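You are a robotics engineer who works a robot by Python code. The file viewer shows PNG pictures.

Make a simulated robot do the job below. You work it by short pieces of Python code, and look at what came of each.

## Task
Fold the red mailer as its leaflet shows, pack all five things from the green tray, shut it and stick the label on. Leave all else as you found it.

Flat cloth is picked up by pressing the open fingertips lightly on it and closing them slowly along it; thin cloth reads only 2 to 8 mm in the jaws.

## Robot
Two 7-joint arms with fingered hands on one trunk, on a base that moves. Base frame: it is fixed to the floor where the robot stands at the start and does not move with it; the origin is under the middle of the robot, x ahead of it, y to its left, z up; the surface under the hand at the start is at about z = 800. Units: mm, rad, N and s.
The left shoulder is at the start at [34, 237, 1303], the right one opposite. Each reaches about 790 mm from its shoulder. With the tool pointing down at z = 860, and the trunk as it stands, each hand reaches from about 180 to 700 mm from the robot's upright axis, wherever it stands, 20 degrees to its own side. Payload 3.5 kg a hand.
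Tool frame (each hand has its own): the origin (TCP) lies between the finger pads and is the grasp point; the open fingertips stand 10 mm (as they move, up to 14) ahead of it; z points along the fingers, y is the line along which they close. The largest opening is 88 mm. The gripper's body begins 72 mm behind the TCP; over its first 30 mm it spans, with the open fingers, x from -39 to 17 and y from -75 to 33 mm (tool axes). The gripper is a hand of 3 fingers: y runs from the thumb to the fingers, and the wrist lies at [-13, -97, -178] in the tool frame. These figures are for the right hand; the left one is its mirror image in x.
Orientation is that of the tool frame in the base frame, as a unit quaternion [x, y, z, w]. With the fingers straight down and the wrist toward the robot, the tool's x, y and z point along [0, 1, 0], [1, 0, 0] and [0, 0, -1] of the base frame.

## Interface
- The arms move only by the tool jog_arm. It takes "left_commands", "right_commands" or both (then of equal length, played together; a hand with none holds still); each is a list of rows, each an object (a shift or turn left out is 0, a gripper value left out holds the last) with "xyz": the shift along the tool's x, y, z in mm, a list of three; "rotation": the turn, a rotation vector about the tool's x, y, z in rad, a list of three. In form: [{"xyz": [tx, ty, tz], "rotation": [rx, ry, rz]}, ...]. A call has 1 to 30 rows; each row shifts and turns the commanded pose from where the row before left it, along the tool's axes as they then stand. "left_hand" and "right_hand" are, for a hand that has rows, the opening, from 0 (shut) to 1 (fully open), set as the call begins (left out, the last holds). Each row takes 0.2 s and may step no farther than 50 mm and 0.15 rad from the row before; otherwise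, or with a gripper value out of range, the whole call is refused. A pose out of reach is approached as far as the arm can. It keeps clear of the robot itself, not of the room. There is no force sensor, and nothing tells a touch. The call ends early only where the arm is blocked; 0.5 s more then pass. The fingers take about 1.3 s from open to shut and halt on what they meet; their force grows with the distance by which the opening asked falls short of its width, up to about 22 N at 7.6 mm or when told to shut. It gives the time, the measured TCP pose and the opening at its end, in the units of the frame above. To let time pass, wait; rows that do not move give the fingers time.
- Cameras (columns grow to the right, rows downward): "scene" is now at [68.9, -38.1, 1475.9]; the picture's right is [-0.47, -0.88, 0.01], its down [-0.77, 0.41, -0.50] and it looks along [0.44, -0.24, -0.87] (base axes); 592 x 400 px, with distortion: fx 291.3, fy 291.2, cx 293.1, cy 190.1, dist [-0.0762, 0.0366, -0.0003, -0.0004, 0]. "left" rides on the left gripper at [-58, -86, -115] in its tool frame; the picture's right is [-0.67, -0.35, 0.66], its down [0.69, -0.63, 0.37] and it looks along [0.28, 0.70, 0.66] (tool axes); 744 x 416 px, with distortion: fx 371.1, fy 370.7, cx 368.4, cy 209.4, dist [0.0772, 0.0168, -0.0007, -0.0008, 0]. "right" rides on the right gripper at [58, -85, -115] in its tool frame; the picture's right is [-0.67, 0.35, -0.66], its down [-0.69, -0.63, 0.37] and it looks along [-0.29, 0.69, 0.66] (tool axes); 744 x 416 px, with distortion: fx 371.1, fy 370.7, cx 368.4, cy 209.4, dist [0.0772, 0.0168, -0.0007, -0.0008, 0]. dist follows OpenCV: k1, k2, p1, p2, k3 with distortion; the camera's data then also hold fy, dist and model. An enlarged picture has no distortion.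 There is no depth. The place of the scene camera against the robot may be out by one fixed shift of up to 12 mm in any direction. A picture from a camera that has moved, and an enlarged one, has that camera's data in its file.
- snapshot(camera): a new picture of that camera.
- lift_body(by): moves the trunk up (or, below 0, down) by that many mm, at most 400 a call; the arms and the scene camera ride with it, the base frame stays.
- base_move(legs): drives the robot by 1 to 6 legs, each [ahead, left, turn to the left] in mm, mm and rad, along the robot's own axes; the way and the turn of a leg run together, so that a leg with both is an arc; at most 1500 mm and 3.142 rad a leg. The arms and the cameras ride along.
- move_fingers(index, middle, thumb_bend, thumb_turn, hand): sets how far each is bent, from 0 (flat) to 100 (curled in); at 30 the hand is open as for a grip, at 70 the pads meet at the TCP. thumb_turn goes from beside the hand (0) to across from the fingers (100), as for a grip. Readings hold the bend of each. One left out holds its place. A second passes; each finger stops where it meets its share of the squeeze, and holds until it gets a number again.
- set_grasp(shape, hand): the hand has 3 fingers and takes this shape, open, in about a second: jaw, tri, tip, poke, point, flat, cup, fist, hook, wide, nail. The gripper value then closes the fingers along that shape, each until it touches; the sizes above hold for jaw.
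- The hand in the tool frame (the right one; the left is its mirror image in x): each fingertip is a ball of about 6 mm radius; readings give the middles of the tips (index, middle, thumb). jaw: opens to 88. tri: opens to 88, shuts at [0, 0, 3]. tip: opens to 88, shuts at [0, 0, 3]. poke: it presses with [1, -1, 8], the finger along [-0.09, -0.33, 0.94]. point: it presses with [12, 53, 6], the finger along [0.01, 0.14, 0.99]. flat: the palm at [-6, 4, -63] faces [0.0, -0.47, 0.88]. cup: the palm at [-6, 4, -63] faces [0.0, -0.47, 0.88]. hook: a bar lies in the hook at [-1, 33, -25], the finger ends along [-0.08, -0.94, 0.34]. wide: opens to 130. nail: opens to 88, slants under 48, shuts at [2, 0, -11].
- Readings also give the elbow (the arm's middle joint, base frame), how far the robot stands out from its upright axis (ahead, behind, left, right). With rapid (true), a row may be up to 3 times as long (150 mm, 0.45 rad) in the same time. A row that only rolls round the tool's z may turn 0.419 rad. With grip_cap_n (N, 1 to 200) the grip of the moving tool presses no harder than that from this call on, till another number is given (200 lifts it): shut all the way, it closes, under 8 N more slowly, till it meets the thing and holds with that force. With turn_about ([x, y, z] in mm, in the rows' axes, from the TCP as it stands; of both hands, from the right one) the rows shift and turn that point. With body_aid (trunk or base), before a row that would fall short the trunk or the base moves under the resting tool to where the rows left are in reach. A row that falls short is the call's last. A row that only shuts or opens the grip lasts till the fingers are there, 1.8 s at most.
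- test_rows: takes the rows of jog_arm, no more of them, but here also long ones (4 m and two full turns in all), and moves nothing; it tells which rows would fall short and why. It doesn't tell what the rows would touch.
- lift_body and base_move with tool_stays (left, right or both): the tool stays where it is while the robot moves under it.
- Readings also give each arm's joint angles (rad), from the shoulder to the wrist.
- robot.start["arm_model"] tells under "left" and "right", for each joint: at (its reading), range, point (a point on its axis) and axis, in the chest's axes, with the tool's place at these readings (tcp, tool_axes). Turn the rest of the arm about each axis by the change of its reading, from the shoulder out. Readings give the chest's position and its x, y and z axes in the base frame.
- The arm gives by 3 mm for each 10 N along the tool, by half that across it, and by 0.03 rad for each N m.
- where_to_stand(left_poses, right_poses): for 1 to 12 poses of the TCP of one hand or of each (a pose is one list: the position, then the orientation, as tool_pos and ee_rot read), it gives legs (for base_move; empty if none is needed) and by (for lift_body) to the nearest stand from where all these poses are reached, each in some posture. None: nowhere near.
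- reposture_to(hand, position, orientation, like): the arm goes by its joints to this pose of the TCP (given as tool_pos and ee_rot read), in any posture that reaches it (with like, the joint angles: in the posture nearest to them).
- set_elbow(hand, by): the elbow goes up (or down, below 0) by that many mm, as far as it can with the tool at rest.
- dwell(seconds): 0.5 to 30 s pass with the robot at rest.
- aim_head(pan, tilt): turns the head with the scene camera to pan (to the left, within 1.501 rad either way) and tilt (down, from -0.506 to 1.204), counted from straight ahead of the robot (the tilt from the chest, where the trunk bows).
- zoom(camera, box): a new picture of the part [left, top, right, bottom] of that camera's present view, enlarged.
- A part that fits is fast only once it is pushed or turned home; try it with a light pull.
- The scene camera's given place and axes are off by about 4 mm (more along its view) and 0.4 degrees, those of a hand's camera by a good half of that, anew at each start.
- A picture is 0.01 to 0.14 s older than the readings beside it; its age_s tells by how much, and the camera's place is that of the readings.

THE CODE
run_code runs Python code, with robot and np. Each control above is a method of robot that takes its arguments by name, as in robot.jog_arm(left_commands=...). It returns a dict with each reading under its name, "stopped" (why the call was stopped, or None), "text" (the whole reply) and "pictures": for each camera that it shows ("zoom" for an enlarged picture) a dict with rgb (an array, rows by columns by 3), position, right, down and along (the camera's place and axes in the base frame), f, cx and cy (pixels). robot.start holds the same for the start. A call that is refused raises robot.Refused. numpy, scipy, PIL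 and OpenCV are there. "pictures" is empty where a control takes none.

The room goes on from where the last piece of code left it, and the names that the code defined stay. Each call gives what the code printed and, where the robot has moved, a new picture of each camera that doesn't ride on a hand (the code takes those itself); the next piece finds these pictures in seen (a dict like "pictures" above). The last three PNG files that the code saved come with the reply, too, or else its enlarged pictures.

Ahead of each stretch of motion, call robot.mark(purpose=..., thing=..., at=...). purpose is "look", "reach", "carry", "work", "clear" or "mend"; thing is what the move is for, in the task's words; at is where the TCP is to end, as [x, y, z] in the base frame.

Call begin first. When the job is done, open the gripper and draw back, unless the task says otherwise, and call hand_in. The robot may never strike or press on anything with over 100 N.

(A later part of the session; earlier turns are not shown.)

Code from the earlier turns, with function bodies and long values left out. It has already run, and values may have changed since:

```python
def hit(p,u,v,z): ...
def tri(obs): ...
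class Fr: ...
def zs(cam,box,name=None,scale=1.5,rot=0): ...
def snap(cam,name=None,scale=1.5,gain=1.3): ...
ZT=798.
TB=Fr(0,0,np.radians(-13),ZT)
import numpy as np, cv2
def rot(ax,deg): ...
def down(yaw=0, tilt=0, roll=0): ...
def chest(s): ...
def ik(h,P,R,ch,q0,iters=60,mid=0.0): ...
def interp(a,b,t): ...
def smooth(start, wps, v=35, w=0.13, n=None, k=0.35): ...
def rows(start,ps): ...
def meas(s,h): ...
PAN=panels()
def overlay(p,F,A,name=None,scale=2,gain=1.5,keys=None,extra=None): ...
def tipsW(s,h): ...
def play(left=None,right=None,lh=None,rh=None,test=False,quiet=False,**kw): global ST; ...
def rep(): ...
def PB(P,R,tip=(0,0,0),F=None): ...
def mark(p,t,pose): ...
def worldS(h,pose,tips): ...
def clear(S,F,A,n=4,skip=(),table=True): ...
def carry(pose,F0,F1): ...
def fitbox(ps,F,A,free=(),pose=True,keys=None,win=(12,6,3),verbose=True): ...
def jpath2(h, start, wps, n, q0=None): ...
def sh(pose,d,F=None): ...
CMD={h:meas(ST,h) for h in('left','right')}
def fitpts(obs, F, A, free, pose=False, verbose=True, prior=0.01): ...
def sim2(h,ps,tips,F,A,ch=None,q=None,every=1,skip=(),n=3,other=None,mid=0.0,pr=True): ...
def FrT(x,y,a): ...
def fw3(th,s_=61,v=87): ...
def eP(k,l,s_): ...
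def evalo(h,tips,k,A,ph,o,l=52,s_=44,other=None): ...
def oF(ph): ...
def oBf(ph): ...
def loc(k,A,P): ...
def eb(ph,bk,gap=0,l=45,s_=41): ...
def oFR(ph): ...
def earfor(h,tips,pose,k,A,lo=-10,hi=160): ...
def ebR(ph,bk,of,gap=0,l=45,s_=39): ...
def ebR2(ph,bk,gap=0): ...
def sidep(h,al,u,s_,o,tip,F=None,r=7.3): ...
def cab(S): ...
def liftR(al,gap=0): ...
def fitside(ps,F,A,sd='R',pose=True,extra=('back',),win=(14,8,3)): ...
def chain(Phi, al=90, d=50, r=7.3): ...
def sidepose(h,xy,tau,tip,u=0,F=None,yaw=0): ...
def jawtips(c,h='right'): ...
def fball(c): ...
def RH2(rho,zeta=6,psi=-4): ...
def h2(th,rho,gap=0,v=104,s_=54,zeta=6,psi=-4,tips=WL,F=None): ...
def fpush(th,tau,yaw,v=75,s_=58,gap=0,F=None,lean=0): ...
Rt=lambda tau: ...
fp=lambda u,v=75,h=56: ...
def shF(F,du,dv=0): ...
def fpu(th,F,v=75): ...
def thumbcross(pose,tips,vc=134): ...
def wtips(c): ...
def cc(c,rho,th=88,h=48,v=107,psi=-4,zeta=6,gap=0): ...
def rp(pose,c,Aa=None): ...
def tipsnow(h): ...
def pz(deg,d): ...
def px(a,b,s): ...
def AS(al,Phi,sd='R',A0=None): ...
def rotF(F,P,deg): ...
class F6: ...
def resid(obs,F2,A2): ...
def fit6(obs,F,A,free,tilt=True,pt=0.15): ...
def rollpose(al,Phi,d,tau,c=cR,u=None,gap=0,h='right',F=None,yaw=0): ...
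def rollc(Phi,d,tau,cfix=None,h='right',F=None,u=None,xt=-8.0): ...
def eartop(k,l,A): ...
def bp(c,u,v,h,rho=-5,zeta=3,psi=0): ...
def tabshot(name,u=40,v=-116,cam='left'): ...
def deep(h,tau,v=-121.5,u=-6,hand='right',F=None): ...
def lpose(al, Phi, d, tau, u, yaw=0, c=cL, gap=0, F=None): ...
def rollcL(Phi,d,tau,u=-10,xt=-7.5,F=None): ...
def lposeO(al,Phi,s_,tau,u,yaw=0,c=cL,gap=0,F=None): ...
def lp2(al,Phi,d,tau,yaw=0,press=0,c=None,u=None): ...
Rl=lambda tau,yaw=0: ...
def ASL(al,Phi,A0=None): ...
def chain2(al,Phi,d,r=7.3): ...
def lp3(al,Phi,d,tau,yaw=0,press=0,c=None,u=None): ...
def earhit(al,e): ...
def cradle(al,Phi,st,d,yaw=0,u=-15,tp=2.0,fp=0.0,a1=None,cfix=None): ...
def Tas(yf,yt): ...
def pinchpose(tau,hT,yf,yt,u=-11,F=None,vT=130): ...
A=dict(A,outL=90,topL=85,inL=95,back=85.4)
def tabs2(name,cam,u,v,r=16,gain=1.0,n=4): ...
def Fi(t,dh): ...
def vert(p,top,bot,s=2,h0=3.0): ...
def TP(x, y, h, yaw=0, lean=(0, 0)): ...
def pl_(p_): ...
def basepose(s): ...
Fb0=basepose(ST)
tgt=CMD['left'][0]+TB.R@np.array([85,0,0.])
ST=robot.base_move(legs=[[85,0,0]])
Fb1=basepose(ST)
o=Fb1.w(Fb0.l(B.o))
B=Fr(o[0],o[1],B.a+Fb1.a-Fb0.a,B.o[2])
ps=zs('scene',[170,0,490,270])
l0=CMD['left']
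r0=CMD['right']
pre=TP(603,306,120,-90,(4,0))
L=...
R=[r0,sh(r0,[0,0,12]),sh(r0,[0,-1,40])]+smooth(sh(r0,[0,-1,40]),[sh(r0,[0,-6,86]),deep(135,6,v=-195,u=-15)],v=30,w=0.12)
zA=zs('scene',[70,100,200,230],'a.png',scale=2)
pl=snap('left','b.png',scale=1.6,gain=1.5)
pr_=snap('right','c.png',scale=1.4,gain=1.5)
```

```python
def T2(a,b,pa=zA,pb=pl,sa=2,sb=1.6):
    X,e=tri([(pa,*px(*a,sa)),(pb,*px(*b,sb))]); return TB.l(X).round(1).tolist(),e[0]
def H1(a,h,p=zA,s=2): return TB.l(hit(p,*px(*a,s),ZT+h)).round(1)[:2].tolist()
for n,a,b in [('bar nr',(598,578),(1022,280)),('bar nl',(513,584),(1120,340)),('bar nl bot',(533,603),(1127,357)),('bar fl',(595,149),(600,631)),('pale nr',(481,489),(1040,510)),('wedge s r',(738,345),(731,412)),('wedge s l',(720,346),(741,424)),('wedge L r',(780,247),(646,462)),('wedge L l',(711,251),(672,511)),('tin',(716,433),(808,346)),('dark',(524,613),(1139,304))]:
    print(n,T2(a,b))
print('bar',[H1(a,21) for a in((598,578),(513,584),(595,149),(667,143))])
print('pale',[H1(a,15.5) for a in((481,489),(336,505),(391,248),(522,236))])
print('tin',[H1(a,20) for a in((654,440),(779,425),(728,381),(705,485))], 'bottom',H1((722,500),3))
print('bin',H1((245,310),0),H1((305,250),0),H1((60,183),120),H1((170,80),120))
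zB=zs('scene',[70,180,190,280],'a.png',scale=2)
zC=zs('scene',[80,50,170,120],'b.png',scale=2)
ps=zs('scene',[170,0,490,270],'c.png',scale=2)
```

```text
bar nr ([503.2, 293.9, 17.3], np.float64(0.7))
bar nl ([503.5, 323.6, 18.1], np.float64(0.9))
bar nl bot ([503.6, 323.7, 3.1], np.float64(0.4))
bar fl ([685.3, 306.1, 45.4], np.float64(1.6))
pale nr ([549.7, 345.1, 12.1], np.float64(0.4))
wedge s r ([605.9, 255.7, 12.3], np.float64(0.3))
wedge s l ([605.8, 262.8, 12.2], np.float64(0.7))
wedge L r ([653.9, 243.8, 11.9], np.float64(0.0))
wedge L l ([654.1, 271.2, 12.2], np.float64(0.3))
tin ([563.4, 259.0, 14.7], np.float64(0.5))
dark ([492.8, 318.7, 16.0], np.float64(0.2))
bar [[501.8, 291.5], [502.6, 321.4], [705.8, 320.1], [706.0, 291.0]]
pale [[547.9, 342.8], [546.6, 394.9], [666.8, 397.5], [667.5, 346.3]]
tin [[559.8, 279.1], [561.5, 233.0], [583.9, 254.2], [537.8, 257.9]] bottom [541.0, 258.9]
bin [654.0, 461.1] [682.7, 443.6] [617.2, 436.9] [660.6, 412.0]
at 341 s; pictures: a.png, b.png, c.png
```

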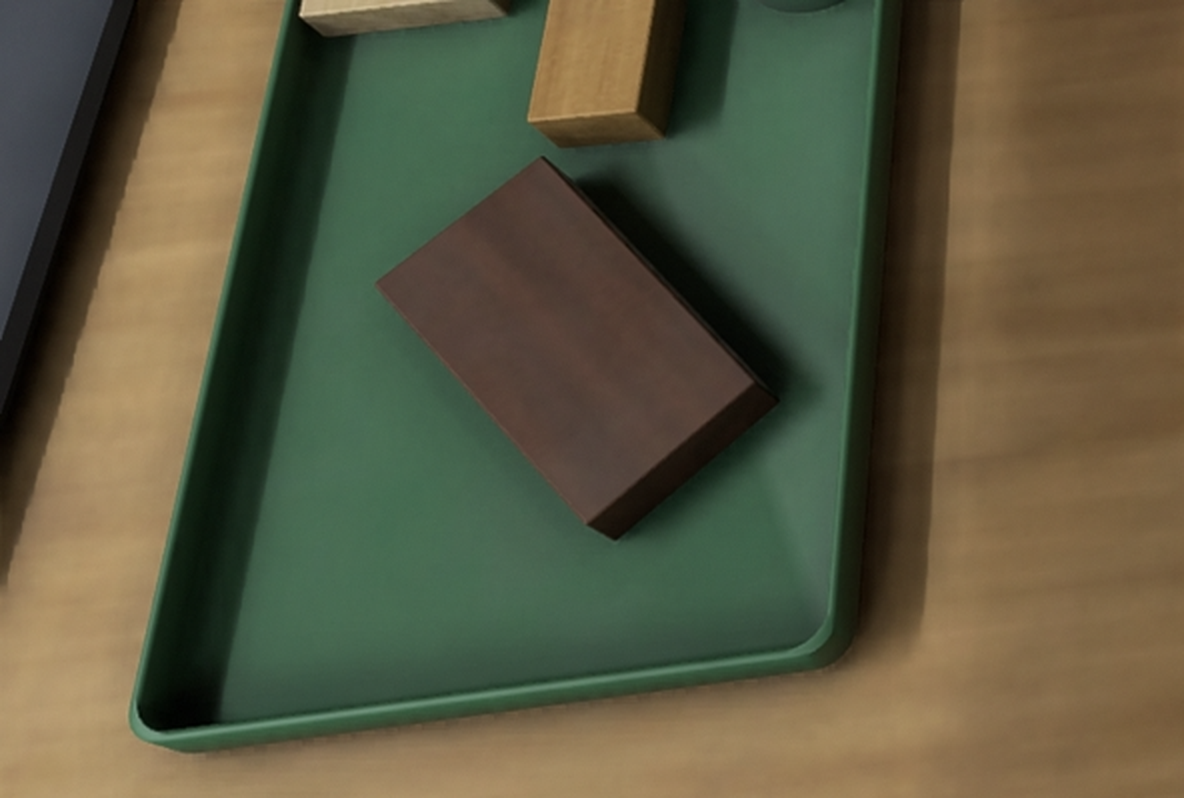

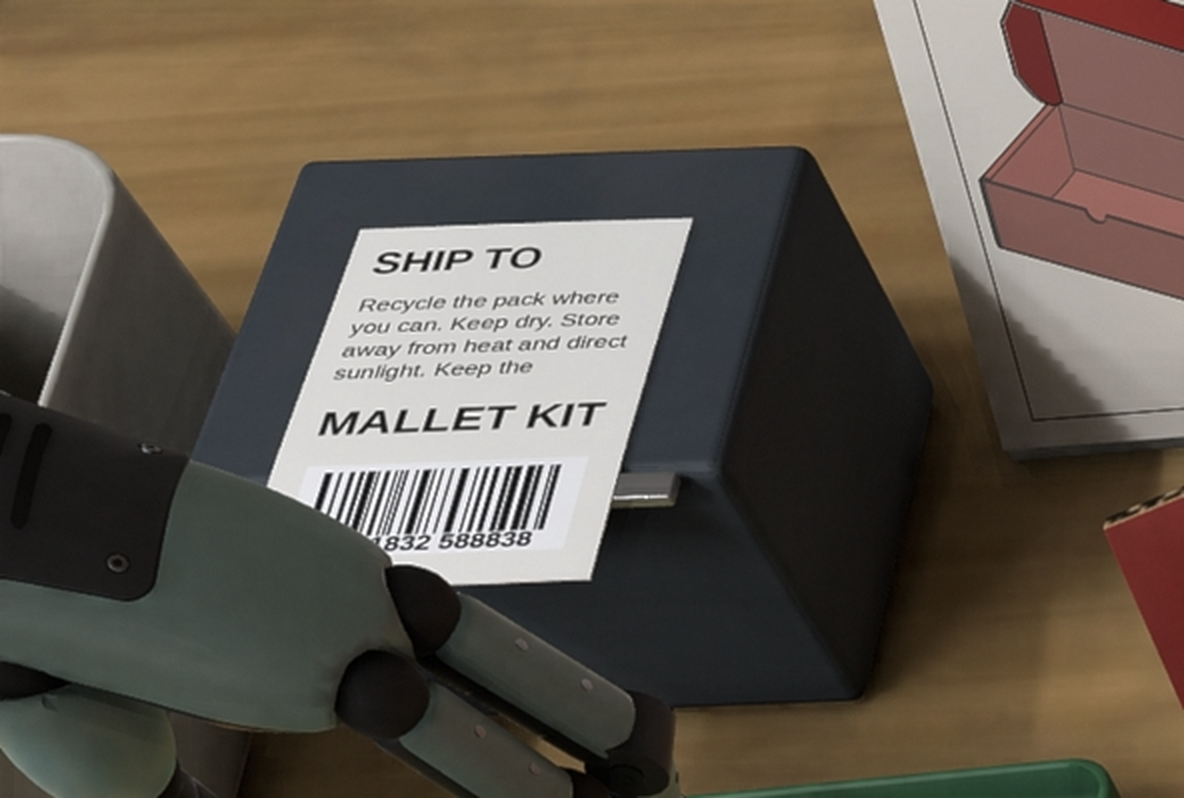

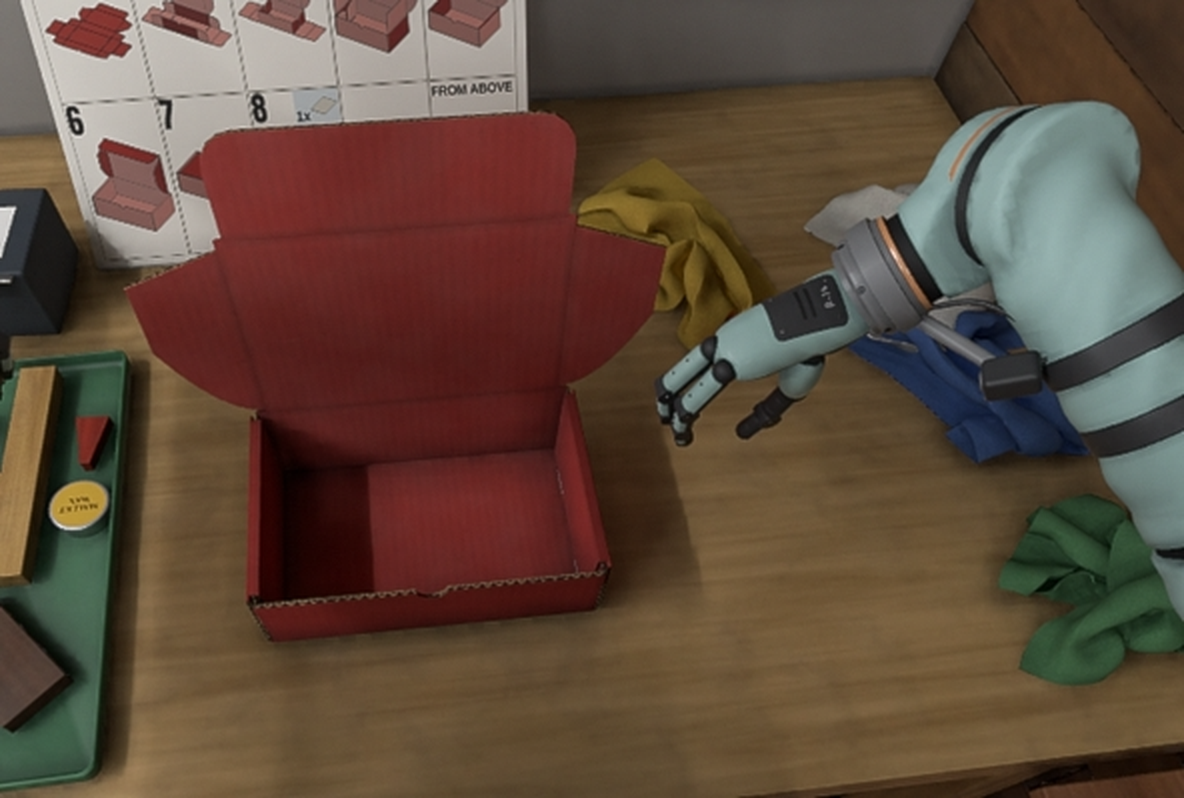

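```python
for k in ('outL','wingL','flap','lid','front'): print(k,PAN[k][:,:2].round(1).tolist())
obs=[(ps,'outL',[-78.4,197.5,-1.1],*px(249,598,2)),(ps,'outR',[-78.4,-197.5,-1.1],*px(610,563,2)),(ps,'front',[-76.7,120.6,-1.1],*px(272,641,2)),(ps,'front',[-76.7,-120.6,-1.1],*px(598,609,2)),
(ps,'outL',[78.4,197.5,-1.1],*px(249,415,2)),(ps,'outR',[78.4,-197.5,-1.1],*px(574,388,2)),(ps,'front',[-149.9,120.6],*px(254,603,2)),(ps,'front',[-149.9,-120.6],*px(606,571,2)),
(pr_,'outR',[-78.4,-123.1,-1.1],*px(268,305,1.4)),(pr_,'outR',[-78.4,-197.5,-1.1],*px(338,222,1.4)),(pr_,'outR',[78.4,-123.1,-1.1],*px(701,529,1.4)),
(pl,'outL',[78.4,123.1,-1.1],*px(638,226,1.6)),(pl,'outL',[78.4,197.5,-1.1],*px(541,171,1.6))]
A=dict(A,topL=92,inL=88,front=87)
F2,A2=fitpts(obs,B,A,['front'],pose=True)
F3,A3=fitbox([ps,pl,pr_],F2,A2,free=('back','lid','flap','wingL','wingR'),pose=False,keys=['lid','flap','wingL','wingR'])
overlay(ps,F3,A3,'a.png',scale=2,keys=['base','front','back','lid','flap','wingL','wingR','outL','outR']);
```

```text
outL [[-78.4, 123.1], [-78.4, 197.5], [78.4, 197.5], [78.4, 123.1]]
wingL [[151.8, 112.1], [153.8, 122.6], [159.8, 134.7], [170.8, 147.7], [191.0, 162.8], [215.1, 176.4], [271.3, 176.4], [293.5, 112.1]]
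flap [[300.5, -107.5], [347.7, -107.5], [361.8, -101.5], [367.8, -87.4], [367.8, 87.4], [361.8, 101.5], [347.7, 107.5], [300.5, 107.5]]
lid [[149.9, -112.1], [300.5, -112.1], [300.5, 112.1], [149.9, 112.1]]
front [[-76.7, -120.6], [-150.0, -120.6], [-150.0, 120.6], [-76.7, 120.6]]
res [   4.2   -3.     2.4  -10.     7.8   -4.8   -3.2  -11.4    1.3   -3.9   -3.4   -9.7    5.2    3.7    3.6   -4.7    9.4   10.4   12.5   14.4 -124.2  -22.3
   -5.9    4.8   -2.6    0.9] TB [521.6 -16.8] ang 1.75 {'front': 80.3}
fit n 132 med 0.65 TB [521.6 -16.8] ang 1.75 {'back': np.float64(91.6), 'lid': np.float64(-5.9), 'flap': np.float64(-0.9), 'wingL': np.float64(-4.1), 'wingR': np.float64(4.6)}
at 341 s; pictures: a.png
```

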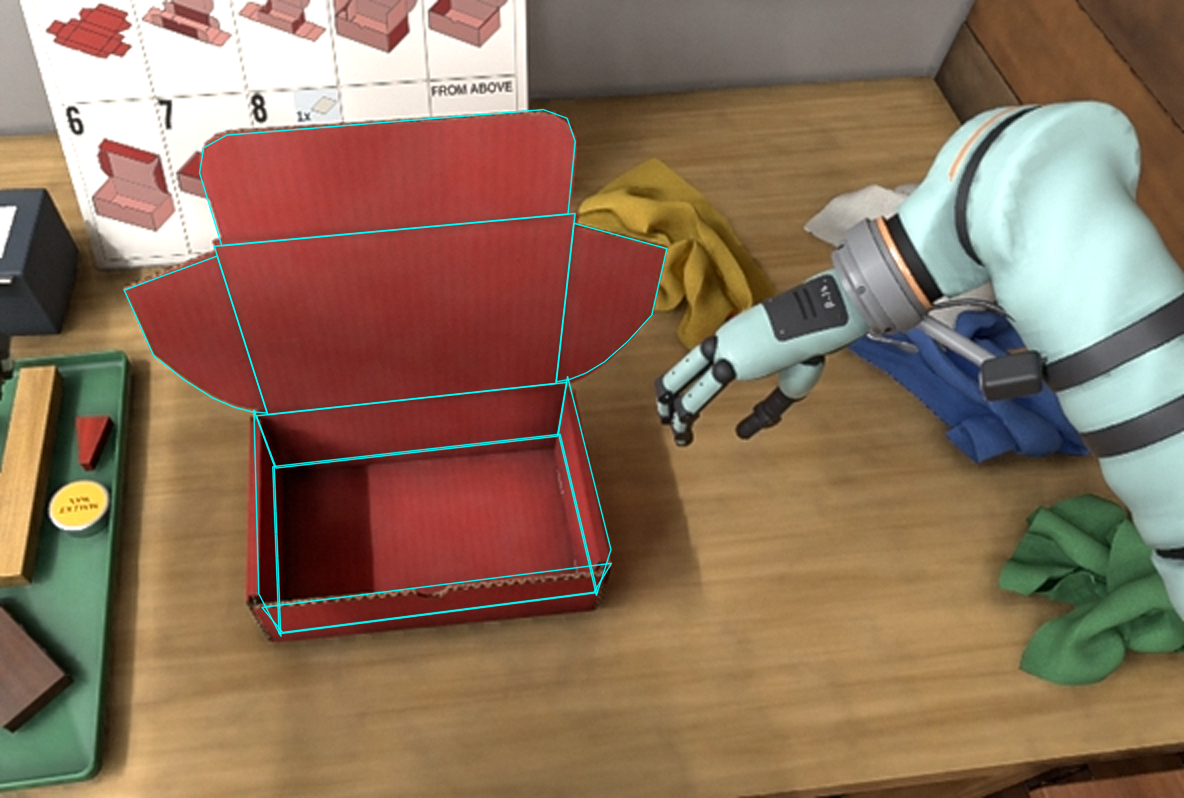

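```python
del obs[10]
F2,A2=fitpts(obs,B,A,['front'],pose=True)
F3,A3=fitbox([ps,pl,pr_],F2,A2,free=('back','lid','flap','wingL','wingR'),pose=False,keys=['lid','flap','wingL','wingR'])
B,A=F3,A3
overlay(ps,B,A,'a.png',scale=2,keys=['base','front','back','lid','flap','wingL','wingR','outL','outR'])
def BP(u,v,h,yaw=0,tau=0,rho=0):
    # tool down over the box; tau tips the fingers toward their own side (tool +y), rho along tool x
    R=down(yaw)@rot([1,0,0],-tau)@rot([0,1,0],rho); return PB([u,v,h],R)
def TT(x,y,h,yaw=0,tau=0,rho=0): return PB([x,y,h],down(yaw)@rot([1,0,0],-tau)@rot([0,1,0],rho),F=TB)
print((BP(0,0,0,0,10)[1].T@B.R).round(2))
for tau in(0,5,10):
    for u in (40,44,48):
        print(tau,u,clear(worldS('left',BP(u,0,14,0,tau),jawtips(50,'left')),B,A,3,skip=('indexT','middleT','thumbT'),table=False),clear(worldS('left',BP(u,0,50,0,tau),jawtips(50,'left')),B,A,2,table=False))
```

```text
res [-0.4  1.9  0.6  2.3  3.3  0.3 -5.1  1.   2.1 -0.1 -0.2  0.7  0.1  0.5  0.  -0.6  0.9 -1.4  4.2  2.5 -3.   0.6  0.  -3.5] TB [512.4 -15. ] ang -0.2 {'front': 87.1}
fit n 139 med 0.72 TB [512.4 -15. ] ang -0.2 {'back': np.float64(86.4), 'lid': np.float64(-0.9), 'flap': np.float64(-0.7), 'wingL': np.float64(-0.1), 'wingR': np.float64(-5.0)}
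[[ 0.    1.    0.  ]
 [ 0.98  0.    0.17]
 [ 0.17  0.   -0.98]]
0 40 [('back:middle2', -5), ('back:index2', -5), ('back:middle1', -3)] [('lid:middle2', -3), ('lid:index2', -3)]
0 44 [('back:index2', -8), ('back:middle2', -8), ('back:middle1', -7)] [('lid:middle2', -7), ('lid:index2', -7)]
0 48 [('back:index1', -9), ('back:middle1', -8), ('back:index2', -8)] [('back:index2', -8), ('back:middle2', -8)]
5 40 [('back:middle2', -3), ('back:index2', -3), ('back:index1', 1)] [('lid:middle2', 0), ('lid:index2', 0)]
5 44 [('back:middle2', -7), ('back:index2', -7), ('back:index1', -3)] [('lid:middle2', -4), ('lid:index2', -4)]
5 48 [('back:index2', -8), ('back:middle2', -8), ('back:index1', -7)] [('lid:middle2', -8), ('lid:index2', -8)]
10 40 [('back:index2', 0), ('back:middle2', 0), ('back:index1', 5)] [('lid:index2', 2), ('lid:middle2', 2)]
10 44 [('back:index2', -4), ('back:middle2', -4), ('back:index1', 1)] [('lid:index2', -2), ('lid:middle2', -1)]
10 48 [('back:index2', -8), ('back:middle2', -8), ('back:index1', -3)] [('lid:index2', -6), ('lid:middle2', -5)]
at 341 s; pictures: a.png
```

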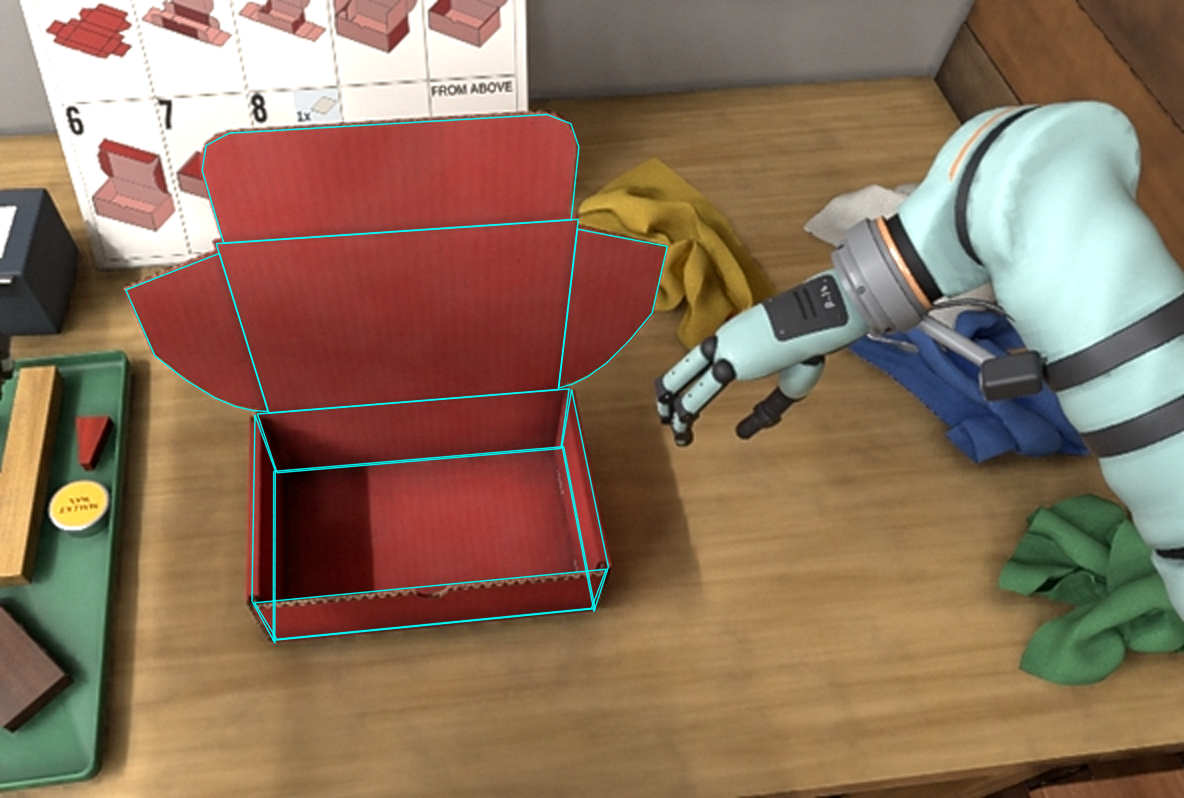

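```python
B=FrT(511.3,-15,-0.2)
g=TT(607,308.3,15.5,-90.3,5,0)
L=[interp(CMD['left'],sh(g,[0,0,95]),0.8),sh(g,[0,0,70]),sh(g,[0,0,42]),sh(g,[0,0,20]),sh(g,[0,0,7]),g]
print(TB.l(g[0]+np.array(jawtips(50,'left'))@g[1].T).round(1))
mark('reach','long wooden bar',g)
play(L,None)
print(TB.l(tipsW(ST,'left')).round(1))
if not ST['stopped']:
    play([g],None,lh=0.0); print(TB.l(tipsW(ST,'left')).round(1))
pl=snap('left','b.png',scale=1.6,gain=1.5)
```

```text
[[601.7 284.   12.5]
 [615.7 282.8  11.8]
 [607.1 332.8   9.2]]
left B [ 93.3 323.6  18.5] err [-1.3 -0.1  3. ] rot [0.1 0.  0.1] w 35.9 bend [54.0, 53.0, 54.0, 100.0]
    tips [[87.4, 299.1, 17.4], [102.5, 298.4, 17.1], [93.4, 349.1, 13.9]] tool [[-5.8, 24.3, 3.2], [9.3, 25.0, 3.5], [0.1, -25.8, 2.4]] 
    q [1.018, 0.827, -1.141, 0.695, -1.33, 1.503, 0.888] elb [354. 400. 300.]
right B [ -17.2 -197.7  141.4] err [-1.5 -3.1  6.4] rot [ 1.6 -0.5 -0.3] w 32.6 bend [56.0, 56.0, 54.0, 100.0]
    tips [[-22.1, -175.1, 140.9], [-7.8, -175.3, 141.4], [-17.2, -219.5, 136.3]] tool [[4.9, 22.4, 3.4], [-9.4, 22.2, 3.0], [0.0, -22.3, 2.2]] 
    q [0.489, 0.778, -0.194, 1.796, 2.162, -1.862, -0.386] elb [ 252. -433.  213.]
[[599.8 283.8  17.4]
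 [614.9 283.   17.1]
 [605.9 333.8  13.9]]
left B [ 94.  324.8  18.1] err [-0.6  1.1  2.6] rot [0.4 0.  0.1] w 23.7 bend [61.0, 60.0, 58.0, 100.0]
    tips [[88.6, 308.5, 16.0], [102.8, 307.7, 17.0], [94.5, 345.1, 13.7]] tool [[-5.4, 16.1, 3.4], [8.8, 16.9, 2.5], [0.5, -20.6, 2.7]] 
    q [1.019, 0.827, -1.143, 0.696, -1.332, 1.501, 0.892] elb [354. 400. 300.]
right B [ -16.4 -196.7  140.2] err [-0.7 -2.1  5.2] rot [ 1.6 -0.4 -0.3] w 32.6 bend [56.0, 56.0, 54.0, 100.0]
    tips [[-21.3, -174.1, 139.7], [-7.0, -174.3, 140.2], [-16.4, -218.5, 135.1]] tool [[4.9, 22.4, 3.4], [-9.4, 22.2, 3.0], [0.0, -22.3, 2.2]] 
    q [0.49, 0.778, -0.194, 1.794, 2.162, -1.864, -0.386] elb [ 250. -435.  213.]
[[601.  293.1  16. ]
 [615.2 292.4  17. ]
 [607.  329.8  13.7]]
at 344 s; pictures: scene, b.png
```

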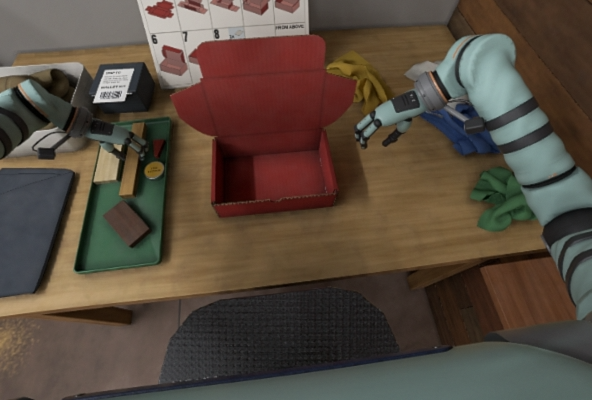

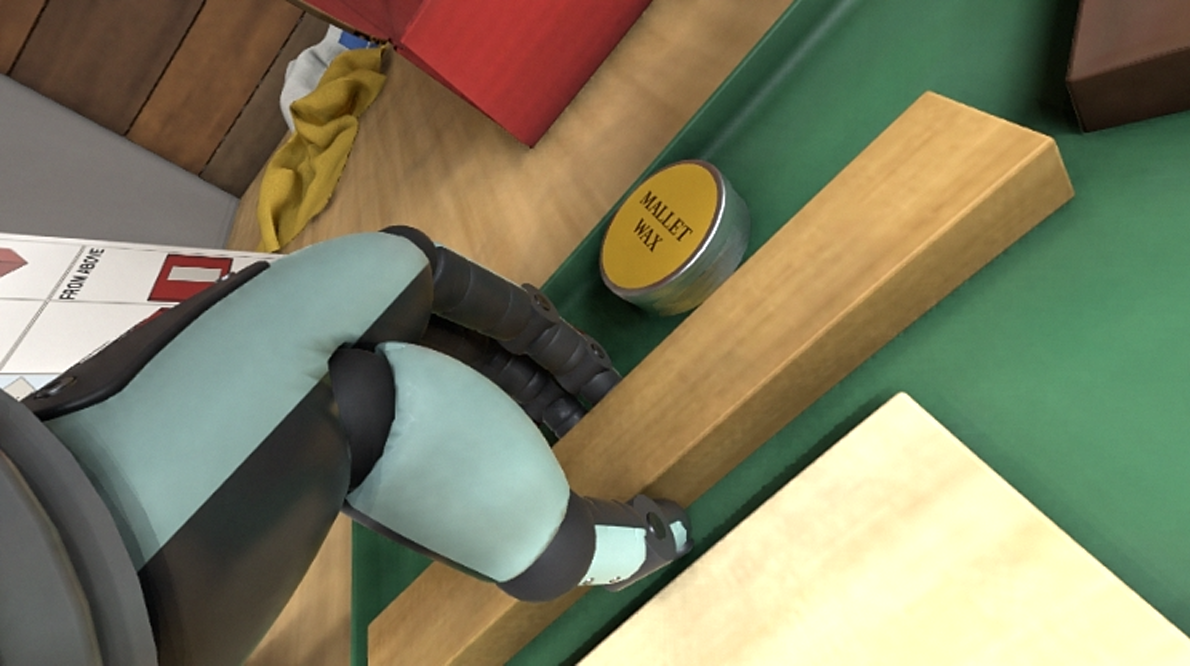

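```python
def objS(pose,pts,r,name='obj'): return [(pose[0]+pose[1]@np.asarray(p_,float),r,name) for p_ in pts]
barpts=[[x,y-2,7] for x in np.linspace(-95,95,9) for y in(-7,7)]
hov=BP(34,0,108,0,5)
g=CMD['left']
L=[sh(g,[0,0,6]),sh(g,[0,0,22])]+smooth(sh(g,[0,0,22]),[TT(600,305,75,-87,5),TT(565,255,122,-62,5),TT(535,150,132,-30,5),TT(530,50,124,-8,5),hov],v=36,w=0.12)
T=ST['left_fingertips']
SRn=worldS('right',meas(ST,'right'),ST['right_fingertips'])
q,SL=sim2('left',L,T,B,A,every=2,n=2,other=SRn)
for i,p_ in enumerate(L): print(i,TB.l(p_[0]).round(0),clear(objS(p_,barpts,9),B,A,1,table=False))
play(L,None,test=True)
```

```text
0 [ 1.03  0.82 -1.14  0.68 -1.33  1.51  0.89] e0/0 elb [355. 400. 300.] wr [620. 420. 190.] [('table:thumbT', 8), ('table:indexT', 11)] ('index1', 'middle2', 467)
2 [ 1.02  0.94 -1.12  0.91 -1.33  1.45  1.06] e0/0 elb [341. 429. 319.] wr [613. 419. 226.] [('table:thumbT', 44), ('table:indexT', 47)] ('index1', 'middle2', 457)
4 [ 0.94  1.13 -1.04  1.34 -1.33  1.14  1.57] e0/0 elb [304. 472. 339.] wr [571. 396. 264.] [('table:thumbT', 82), ('table:indexT', 85)] ('index2', 'middle2', 427)
6 [ 0.92  1.24 -1.05  1.64 -1.45  0.86  2.12] e0/0 elb [283. 492. 358.] wr [529. 361. 285.] [('wingL:index2', 61), ('wingL:index1', 63)] ('index2', 'middle2', 397)
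8 [ 0.98  1.28 -1.15  1.88 -1.86  0.68  2.87] e0/0 elb [284. 493. 372.] wr [493. 311. 294.] [('wingL:index2', 34), ('wingL:middle2', 34)] ('index1', 'middle2', 359)
10 [ 0.54  0.86 -0.49  2.02 -2.65  1.35  2.97] e0/0 elb [259. 446. 231.] wr [461. 252. 298.] [('wingL:middle2', 19), ('wingL:middle1', 21)] ('index1', 'middle2', 319)
12 [ 0.53  0.66 -0.41  2.   -2.83  1.53  2.97] e26/8 elb [265. 404. 195.] wr [466. 227. 299.] [('wingL:middle2', 25), ('wingL:middle1', 28)] ('index1', 'middle2', 274)
14 [ 0.57  0.54 -0.39  1.86 -2.83  1.54  2.97] e63/21 elb [279. 369. 182.] wr [493. 209. 287.] [('lid:middle2', 27), ('lid:middle1', 30)] ('cam', 'index1', 197)
16 [ 0.67  0.37 -0.42  1.6  -2.83  1.45  2.97] e89/31 elb [306. 315. 180.] wr [538. 164. 260.] [('lid:middle2', 16), ('lid:index2', 18)] ('cam', 'index1', 112)
17 [ 0.7   0.32 -0.43  1.51 -2.83  1.42  2.97] e93/33 elb [315. 300. 182.] wr [550. 150. 253.] [('lid:middle2', 13), ('lid:index2', 14)] ('cam', 'index1', 93)
0 [607. 308.  22.] [('wingL:obj', 175)]
1 [607. 308.  38.] [('wingL:obj', 167)]
2 [603. 307.  57.] [('wingL:obj', 155)]
3 [594. 297.  82.] [('wingL:obj', 135)]
4 [585. 284.  95.] [('wingL:obj', 117)]
5 [576. 271. 107.] [('wingL:obj', 102)]
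6 [568. 255. 117.] [('wingL:obj', 87)]
7 [561. 237. 122.] [('wingL:obj', 73)]
8 [554. 217. 126.] [('topL:obj', 52)]
9 [548. 196. 128.] [('topL:obj', 38)]
10 [542. 174. 130.] [('topL:obj', 37)]
11 [537. 151. 130.] [('wingL:obj', 35)]
12 [534. 124. 130.] [('wingL:obj', 31)]
13 [532.  95. 128.] [('wingL:obj', 29)]
14 [531.  65. 125.] [('wingL:obj', 32)]
15 [534.  32. 119.] [('topL:obj', 26)]
16 [542.  -1. 112.] [('topL:obj', 20)]
17 [545. -15. 108.] [('inR:obj', 23)]
every row is in reach
left fingertips at the last pose, as now bent (base frame): [[541.0, -147.0, 905.0], [545.0, -133.0, 905.0], [506.0, -133.0, 902.0]]
at 344 s; pictures: scene
```

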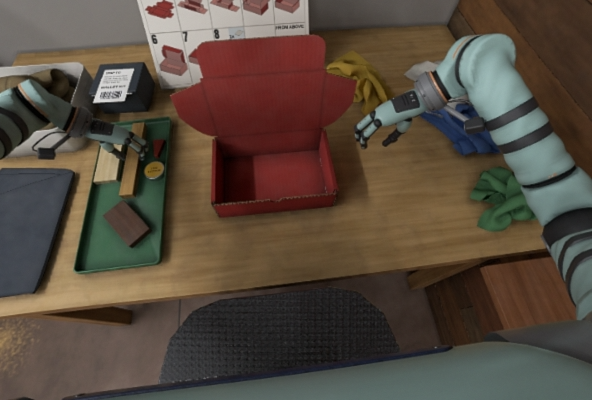

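```python
ch=chest(ST)
def sols(h,p_,seeds):
    out=[]
    for q0 in seeds:
        q,e,r,pts=ik(h,p_[0],p_[1],ch,np.array(q0),mid=0.1)
        if e<2 and r<1 and not any(np.abs(q-o).max()<0.3 for o in out): out.append(q); print('   ',q.round(2),'elb',TB.l(pts[3]).round(0),'wr',TB.l(pts[5]).round(0))
    return out
SD=[[1,1.2,-1.2,1.5,a,b,c] for a,b,c in((-1.4,1,1.5),(0.5,-1,0.5),(-0.5,-1,2),(1.5,-1,-1))]+[[0.5,0.6,-0.6,1.5,a,b,c] for a,b,c in((-1.4,1,1.5),(0.5,-1,0.5),(-0.5,-1,2),(1.5,-1,-1))]
for n,p_ in (('hov',hov),('place',BP(34,0,18,0,5)),('mid',TT(535,150,132,-30,5)),('pale pick',TT(608,371,20,0)),('pale place',BP(-20,-35,20,-90))):
    print(n); sols('left',p_,SD)
s=robot.test_rows(left_commands=rows(CMD['left'],L)); print({k:v for k,v in s.items() if k!='text'})
```

```text
hov
    [ 0.97  0.33 -1.04  1.77  0.89 -1.99  1.96] elb [365. 273. 230.] wr [433.  -2. 277.]
    [ 0.54 -0.11 -0.55  1.75  0.32 -1.95  1.28] elb [255. 178. 142.] wr [433.  -2. 277.]
place
    [ 0.73  0.21 -0.98  1.58  0.49 -1.7   1.71] elb [310. 257. 171.] wr [433.  -2. 187.]
    [ 0.48 -0.03 -0.65  1.57  0.17 -1.62  1.29] elb [239. 202. 130.] wr [433.  -2. 187.]
mid
    [ 0.9   1.09 -1.02  2.1   1.04 -1.12  1.11] elb [304. 467. 324.] wr [444. 217. 301.]
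    [ 1.14  1.16 -1.32  2.11  0.96 -0.97  1.25] elb [322. 466. 375.] wr [444. 217. 301.]
    [ 0.63  0.87 -0.64  2.09  1.11 -1.39  0.92] elb [276. 443. 243.] wr [444. 217. 301.]
pale pick
    [ 0.69  1.13 -0.94  1.52  1.01 -0.82  0.98] elb [263. 486. 300.] wr [511. 384. 198.]
    [ 0.94  1.21 -1.35  1.52  0.95 -0.65  1.18] elb [288. 486. 347.] wr [511. 384. 198.]
    [ 0.44  0.87 -0.41  1.5   0.98 -1.1   0.71] elb [234. 455. 223.] wr [511. 384. 198.]
pale place
    [ 1.16  0.47 -1.4   1.46 -1.88  0.82  2.43] elb [392. 297. 284.] wr [504.  47. 198.]
    [ 1.06  0.45 -1.25  1.45  1.63 -0.96 -0.27] elb [378. 298. 257.] wr [504.  47. 198.]
    [ 1.77  0.29 -2.29  1.44  0.46  0.22  1.12] elb [426. 200. 428.] wr [504.  47. 198.]
{'stopped': None, 'every row is in reach': '', 'left fingertips at the last pose, as now bent (base frame)': [[541.0, -147.0, 905.0], [545.0, -133.0, 905.0], [506.0, -133.0, 902.0]], 'pictures': {}}
at 344 s; pictures: scene
```

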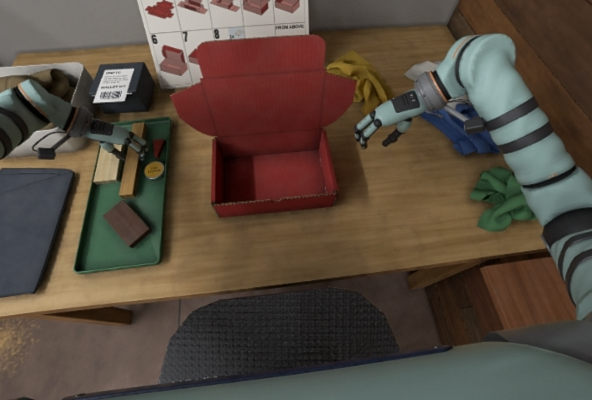

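```python
g=CMD['left']
a0=[sh(g,[0,0,6]),sh(g,[0,0,22])]
qa=ik('left',*a0[-1],ch,np.array(ST['left_joint angles']))[0]
Lj=jpath2('left',a0[-1],[(TT(585,295,110,-76,12),[1.0,1.15,-1.1,1.2,-1.1,1.0,1.2]),(TT(545,225,170,-48,38),[1.1,1.25,-1.3,1.8,-0.3,0.0,1.4]),(TT(520,120,150,-20,22),[1.1,0.95,-1.2,2.0,0.6,-1.0,1.5]),(hov,[1.05,0.4,-1.1,1.77,0.95,-2.0,2.0])],10,q0=qa)
L=a0+Lj
q,SL=sim2('left',L,T,B,A,every=1,n=1,other=SRn)
print([ (TB.l(p_[0]).round(0).tolist(),clear(objS(p_,barpts,9),B,A,1,table=False)[0][1]) for p_ in L])
play(L,None,test=True)
```

```text
wp [ 0.98  1.19 -1.14  1.3  -1.04  1.11  1.38] 0.0 0.0
  wp [ 0.48  1.36 -0.77  1.97 -0.26  0.16  1.38] 0.0 0.0
  wp [ 0.9   1.06 -1.18  2.3   0.47 -1.29  1.72] 0.0 0.0
  wp [ 1.03  0.37 -1.11  1.77  0.93 -1.96  2.02] 0.0 0.0
0 [ 1.03  0.82 -1.14  0.68 -1.33  1.51  0.89] e0/0 elb [355. 400. 300.] wr [620. 420. 190.] [('table:thumbT', 8)] ('index1', 'middle2', 467)
1 [ 1.03  0.86 -1.14  0.76 -1.33  1.5   0.94] e0/0 elb [352. 410. 309.] wr [620. 420. 206.] [('table:thumbT', 24)] ('index1', 'middle2', 463)
2 [ 1.01  0.95 -1.09  0.92 -1.31  1.42  1.08] e0/0 elb [338. 432. 318.] wr [611. 423. 227.] [('table:thumbT', 46)] ('index1', 'middle2', 460)
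3 [ 0.94  1.09 -1.01  1.17 -1.25  1.27  1.32] e0/0 elb [311. 464. 331.] wr [585. 426. 254.] [('table:thumbT', 79)] ('index2', 'middle2', 449)
4 [ 0.84  1.19 -0.92  1.37 -1.17  1.14  1.48] e0/0 elb [281. 488. 335.] wr [553. 426. 267.] [('wingL:index2', 97)] ('index2', 'middle2', 435)
5 [ 0.71  1.25 -0.82  1.53 -1.05  0.99  1.56] e0/0 elb [253. 504. 334.] wr [521. 425. 268.] [('wingL:index2', 93)] ('index2', 'middle2', 422)
6 [ 0.57  1.29 -0.71  1.66 -0.94  0.84  1.59] e0/0 elb [227. 514. 329.] wr [491. 421. 263.] [('wingL:middle2', 91)] ('index2', 'middle2', 411)
7 [ 0.45  1.29 -0.61  1.77 -0.85  0.67  1.62] e0/0 elb [206. 519. 321.] wr [466. 412. 258.] [('wingL:middle2', 85)] ('index2', 'middle2', 402)
8 [ 0.37  1.28 -0.56  1.87 -0.81  0.46  1.7 ] e0/0 elb [193. 521. 313.] wr [445. 396. 253.] [('wingL:middleT', 76)] ('index2', 'middle2', 391)
9 [ 0.4   1.3  -0.65  1.97 -0.8   0.17  1.88] e0/0 elb [196. 522. 319.] wr [428. 368. 251.] [('wingL:indexT', 61)] ('index2', 'middle2', 376)
10 [ 0.7   1.39 -1.06  2.09 -0.65 -0.24  2.09] e0/0 elb [229. 520. 361.] wr [414. 329. 253.] [('wingL:middleT', 44)] ('index2', 'middle2', 353)
11 [ 0.97  1.37 -1.36  2.2  -0.27 -0.56  2.02] e0/0 elb [263. 507. 382.] wr [400. 286. 260.] [('wingL:middle2', 37)] ('index2', 'middle2', 327)
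12 [ 1.08  1.28 -1.47  2.27  0.05 -0.86  1.96] e0/0 elb [291. 490. 382.] wr [387. 244. 269.] [('wingL:middle2', 43)] ('index2', 'middle2', 303)
13 [ 1.15  1.17 -1.5   2.31  0.32 -1.15  1.95] e0/0 elb [321. 467. 374.] wr [378. 202. 277.] [('wingL:middle2', 50)] ('index2', 'middle2', 281)
14 [ 1.2   1.   -1.49  2.27  0.56 -1.44  2.  ] e0/0 elb [354. 430. 359.] wr [382. 155. 280.] [('wingL:middle2', 45)] ('index1', 'middle2', 255)
15 [ 1.23  0.82 -1.46  2.14  0.74 -1.63  2.07] e0/0 elb [381. 384. 342.] wr [398. 104. 279.] [('lid:middle2', 30)] ('cam', 'index2', 203)
16 [ 1.25  0.66 -1.42  1.99  0.88 -1.73  2.14] e0/0 elb [397. 341. 329.] wr [415.  59. 277.] [('lid:middle2', 18)] ('cam', 'index1', 155)
17 [ 1.27  0.52 -1.39  1.84  1.   -1.79  2.19] e0/0 elb [406. 300. 319.] wr [429.  16. 277.] [('lid:middle2', 13)] ('cam', 'index1', 111)
18 [ 1.28  0.46 -1.38  1.78  1.06 -1.81  2.21] e0/0 elb [408. 282. 316.] wr [433.  -2. 277.] [('lid:middle2', 13)] ('cam', 'index1', 93)
[([607.0, 308.0, 22.0], 175), ([607.0, 308.0, 38.0], 167), ([608.0, 309.0, 60.0], 155), ([597.0, 302.0, 94.0], 133), ([577.0, 290.0, 118.0], 117), ([559.0, 277.0, 135.0], 106), ([546.0, 264.0, 148.0], 98), ([540.0, 252.0, 158.0], 91), ([542.0, 240.0, 166.0], 80), ([545.0, 223.0, 170.0], 65), ([546.0, 199.0, 171.0], 48), ([541.0, 173.0, 167.0], 38), ([530.0, 149.0, 161.0], 38), ([521.0, 128.0, 153.0], 44), ([523.0, 104.0, 144.0], 39), ([536.0, 71.0, 134.0], 27), ([545.0, 36.0, 124.0], 24), ([547.0, 1.0, 113.0], 21), ([545.0, -15.0, 108.0], 23)]
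every row is in reach
left fingertips at the last pose, as now bent (base frame): [[541.0, -147.0, 905.0], [546.0, -133.0, 906.0], [507.0, -133.0, 902.0]]
at 344 s; pictures: scene
```

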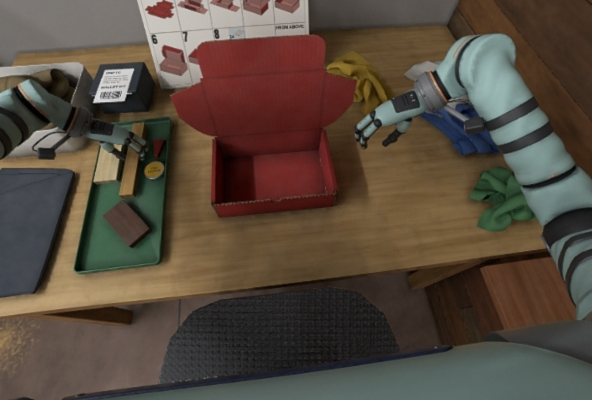

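```python
mark('carry','long wooden bar',BP(34,0,18,0,5))
play(L,None)
ps=zs('scene',[170,40,430,260],'a.png',scale=2); pl=snap('left','b.png',scale=1.6,gain=1.5); pr_=snap('right','c.png',scale=1.4,gain=1.5)
```

```text
left B [ 33.6   0.4 108.5] err [-0.4  0.4  0.5] rot [ 0.3 -0.2  0. ] w 20.8 bend [61.0, 60.0, 60.0, 100.0]
    tips [[49.7, -3.5, 107.2], [50.6, 9.2, 107.6], [14.5, 1.1, 104.7]] tool [[-3.9, 15.9, 2.7], [8.8, 16.9, 2.5], [0.7, -19.3, 2.1]] 
    q [1.232, 0.457, -1.332, 1.805, 1.047, -1.862, 2.197] elb [402. 281. 306.]
right B [ -17.  -198.5  139.7] err [-1.3 -3.9  4.7] rot [ 1.6 -0.4 -0.3] w 32.6 bend [56.0, 56.0, 54.0, 100.0]
    tips [[-21.9, -175.8, 139.2], [-7.6, -176.1, 139.7], [-17.0, -220.3, 134.6]] tool [[4.9, 22.4, 3.4], [-9.4, 22.2, 3.0], [0.0, -22.3, 2.2]] 
    q [0.489, 0.778, -0.194, 1.796, 2.161, -1.862, -0.384] elb [ 251. -434.  217.]
at 348 s; pictures: scene, a.png, b.png, c.png
```

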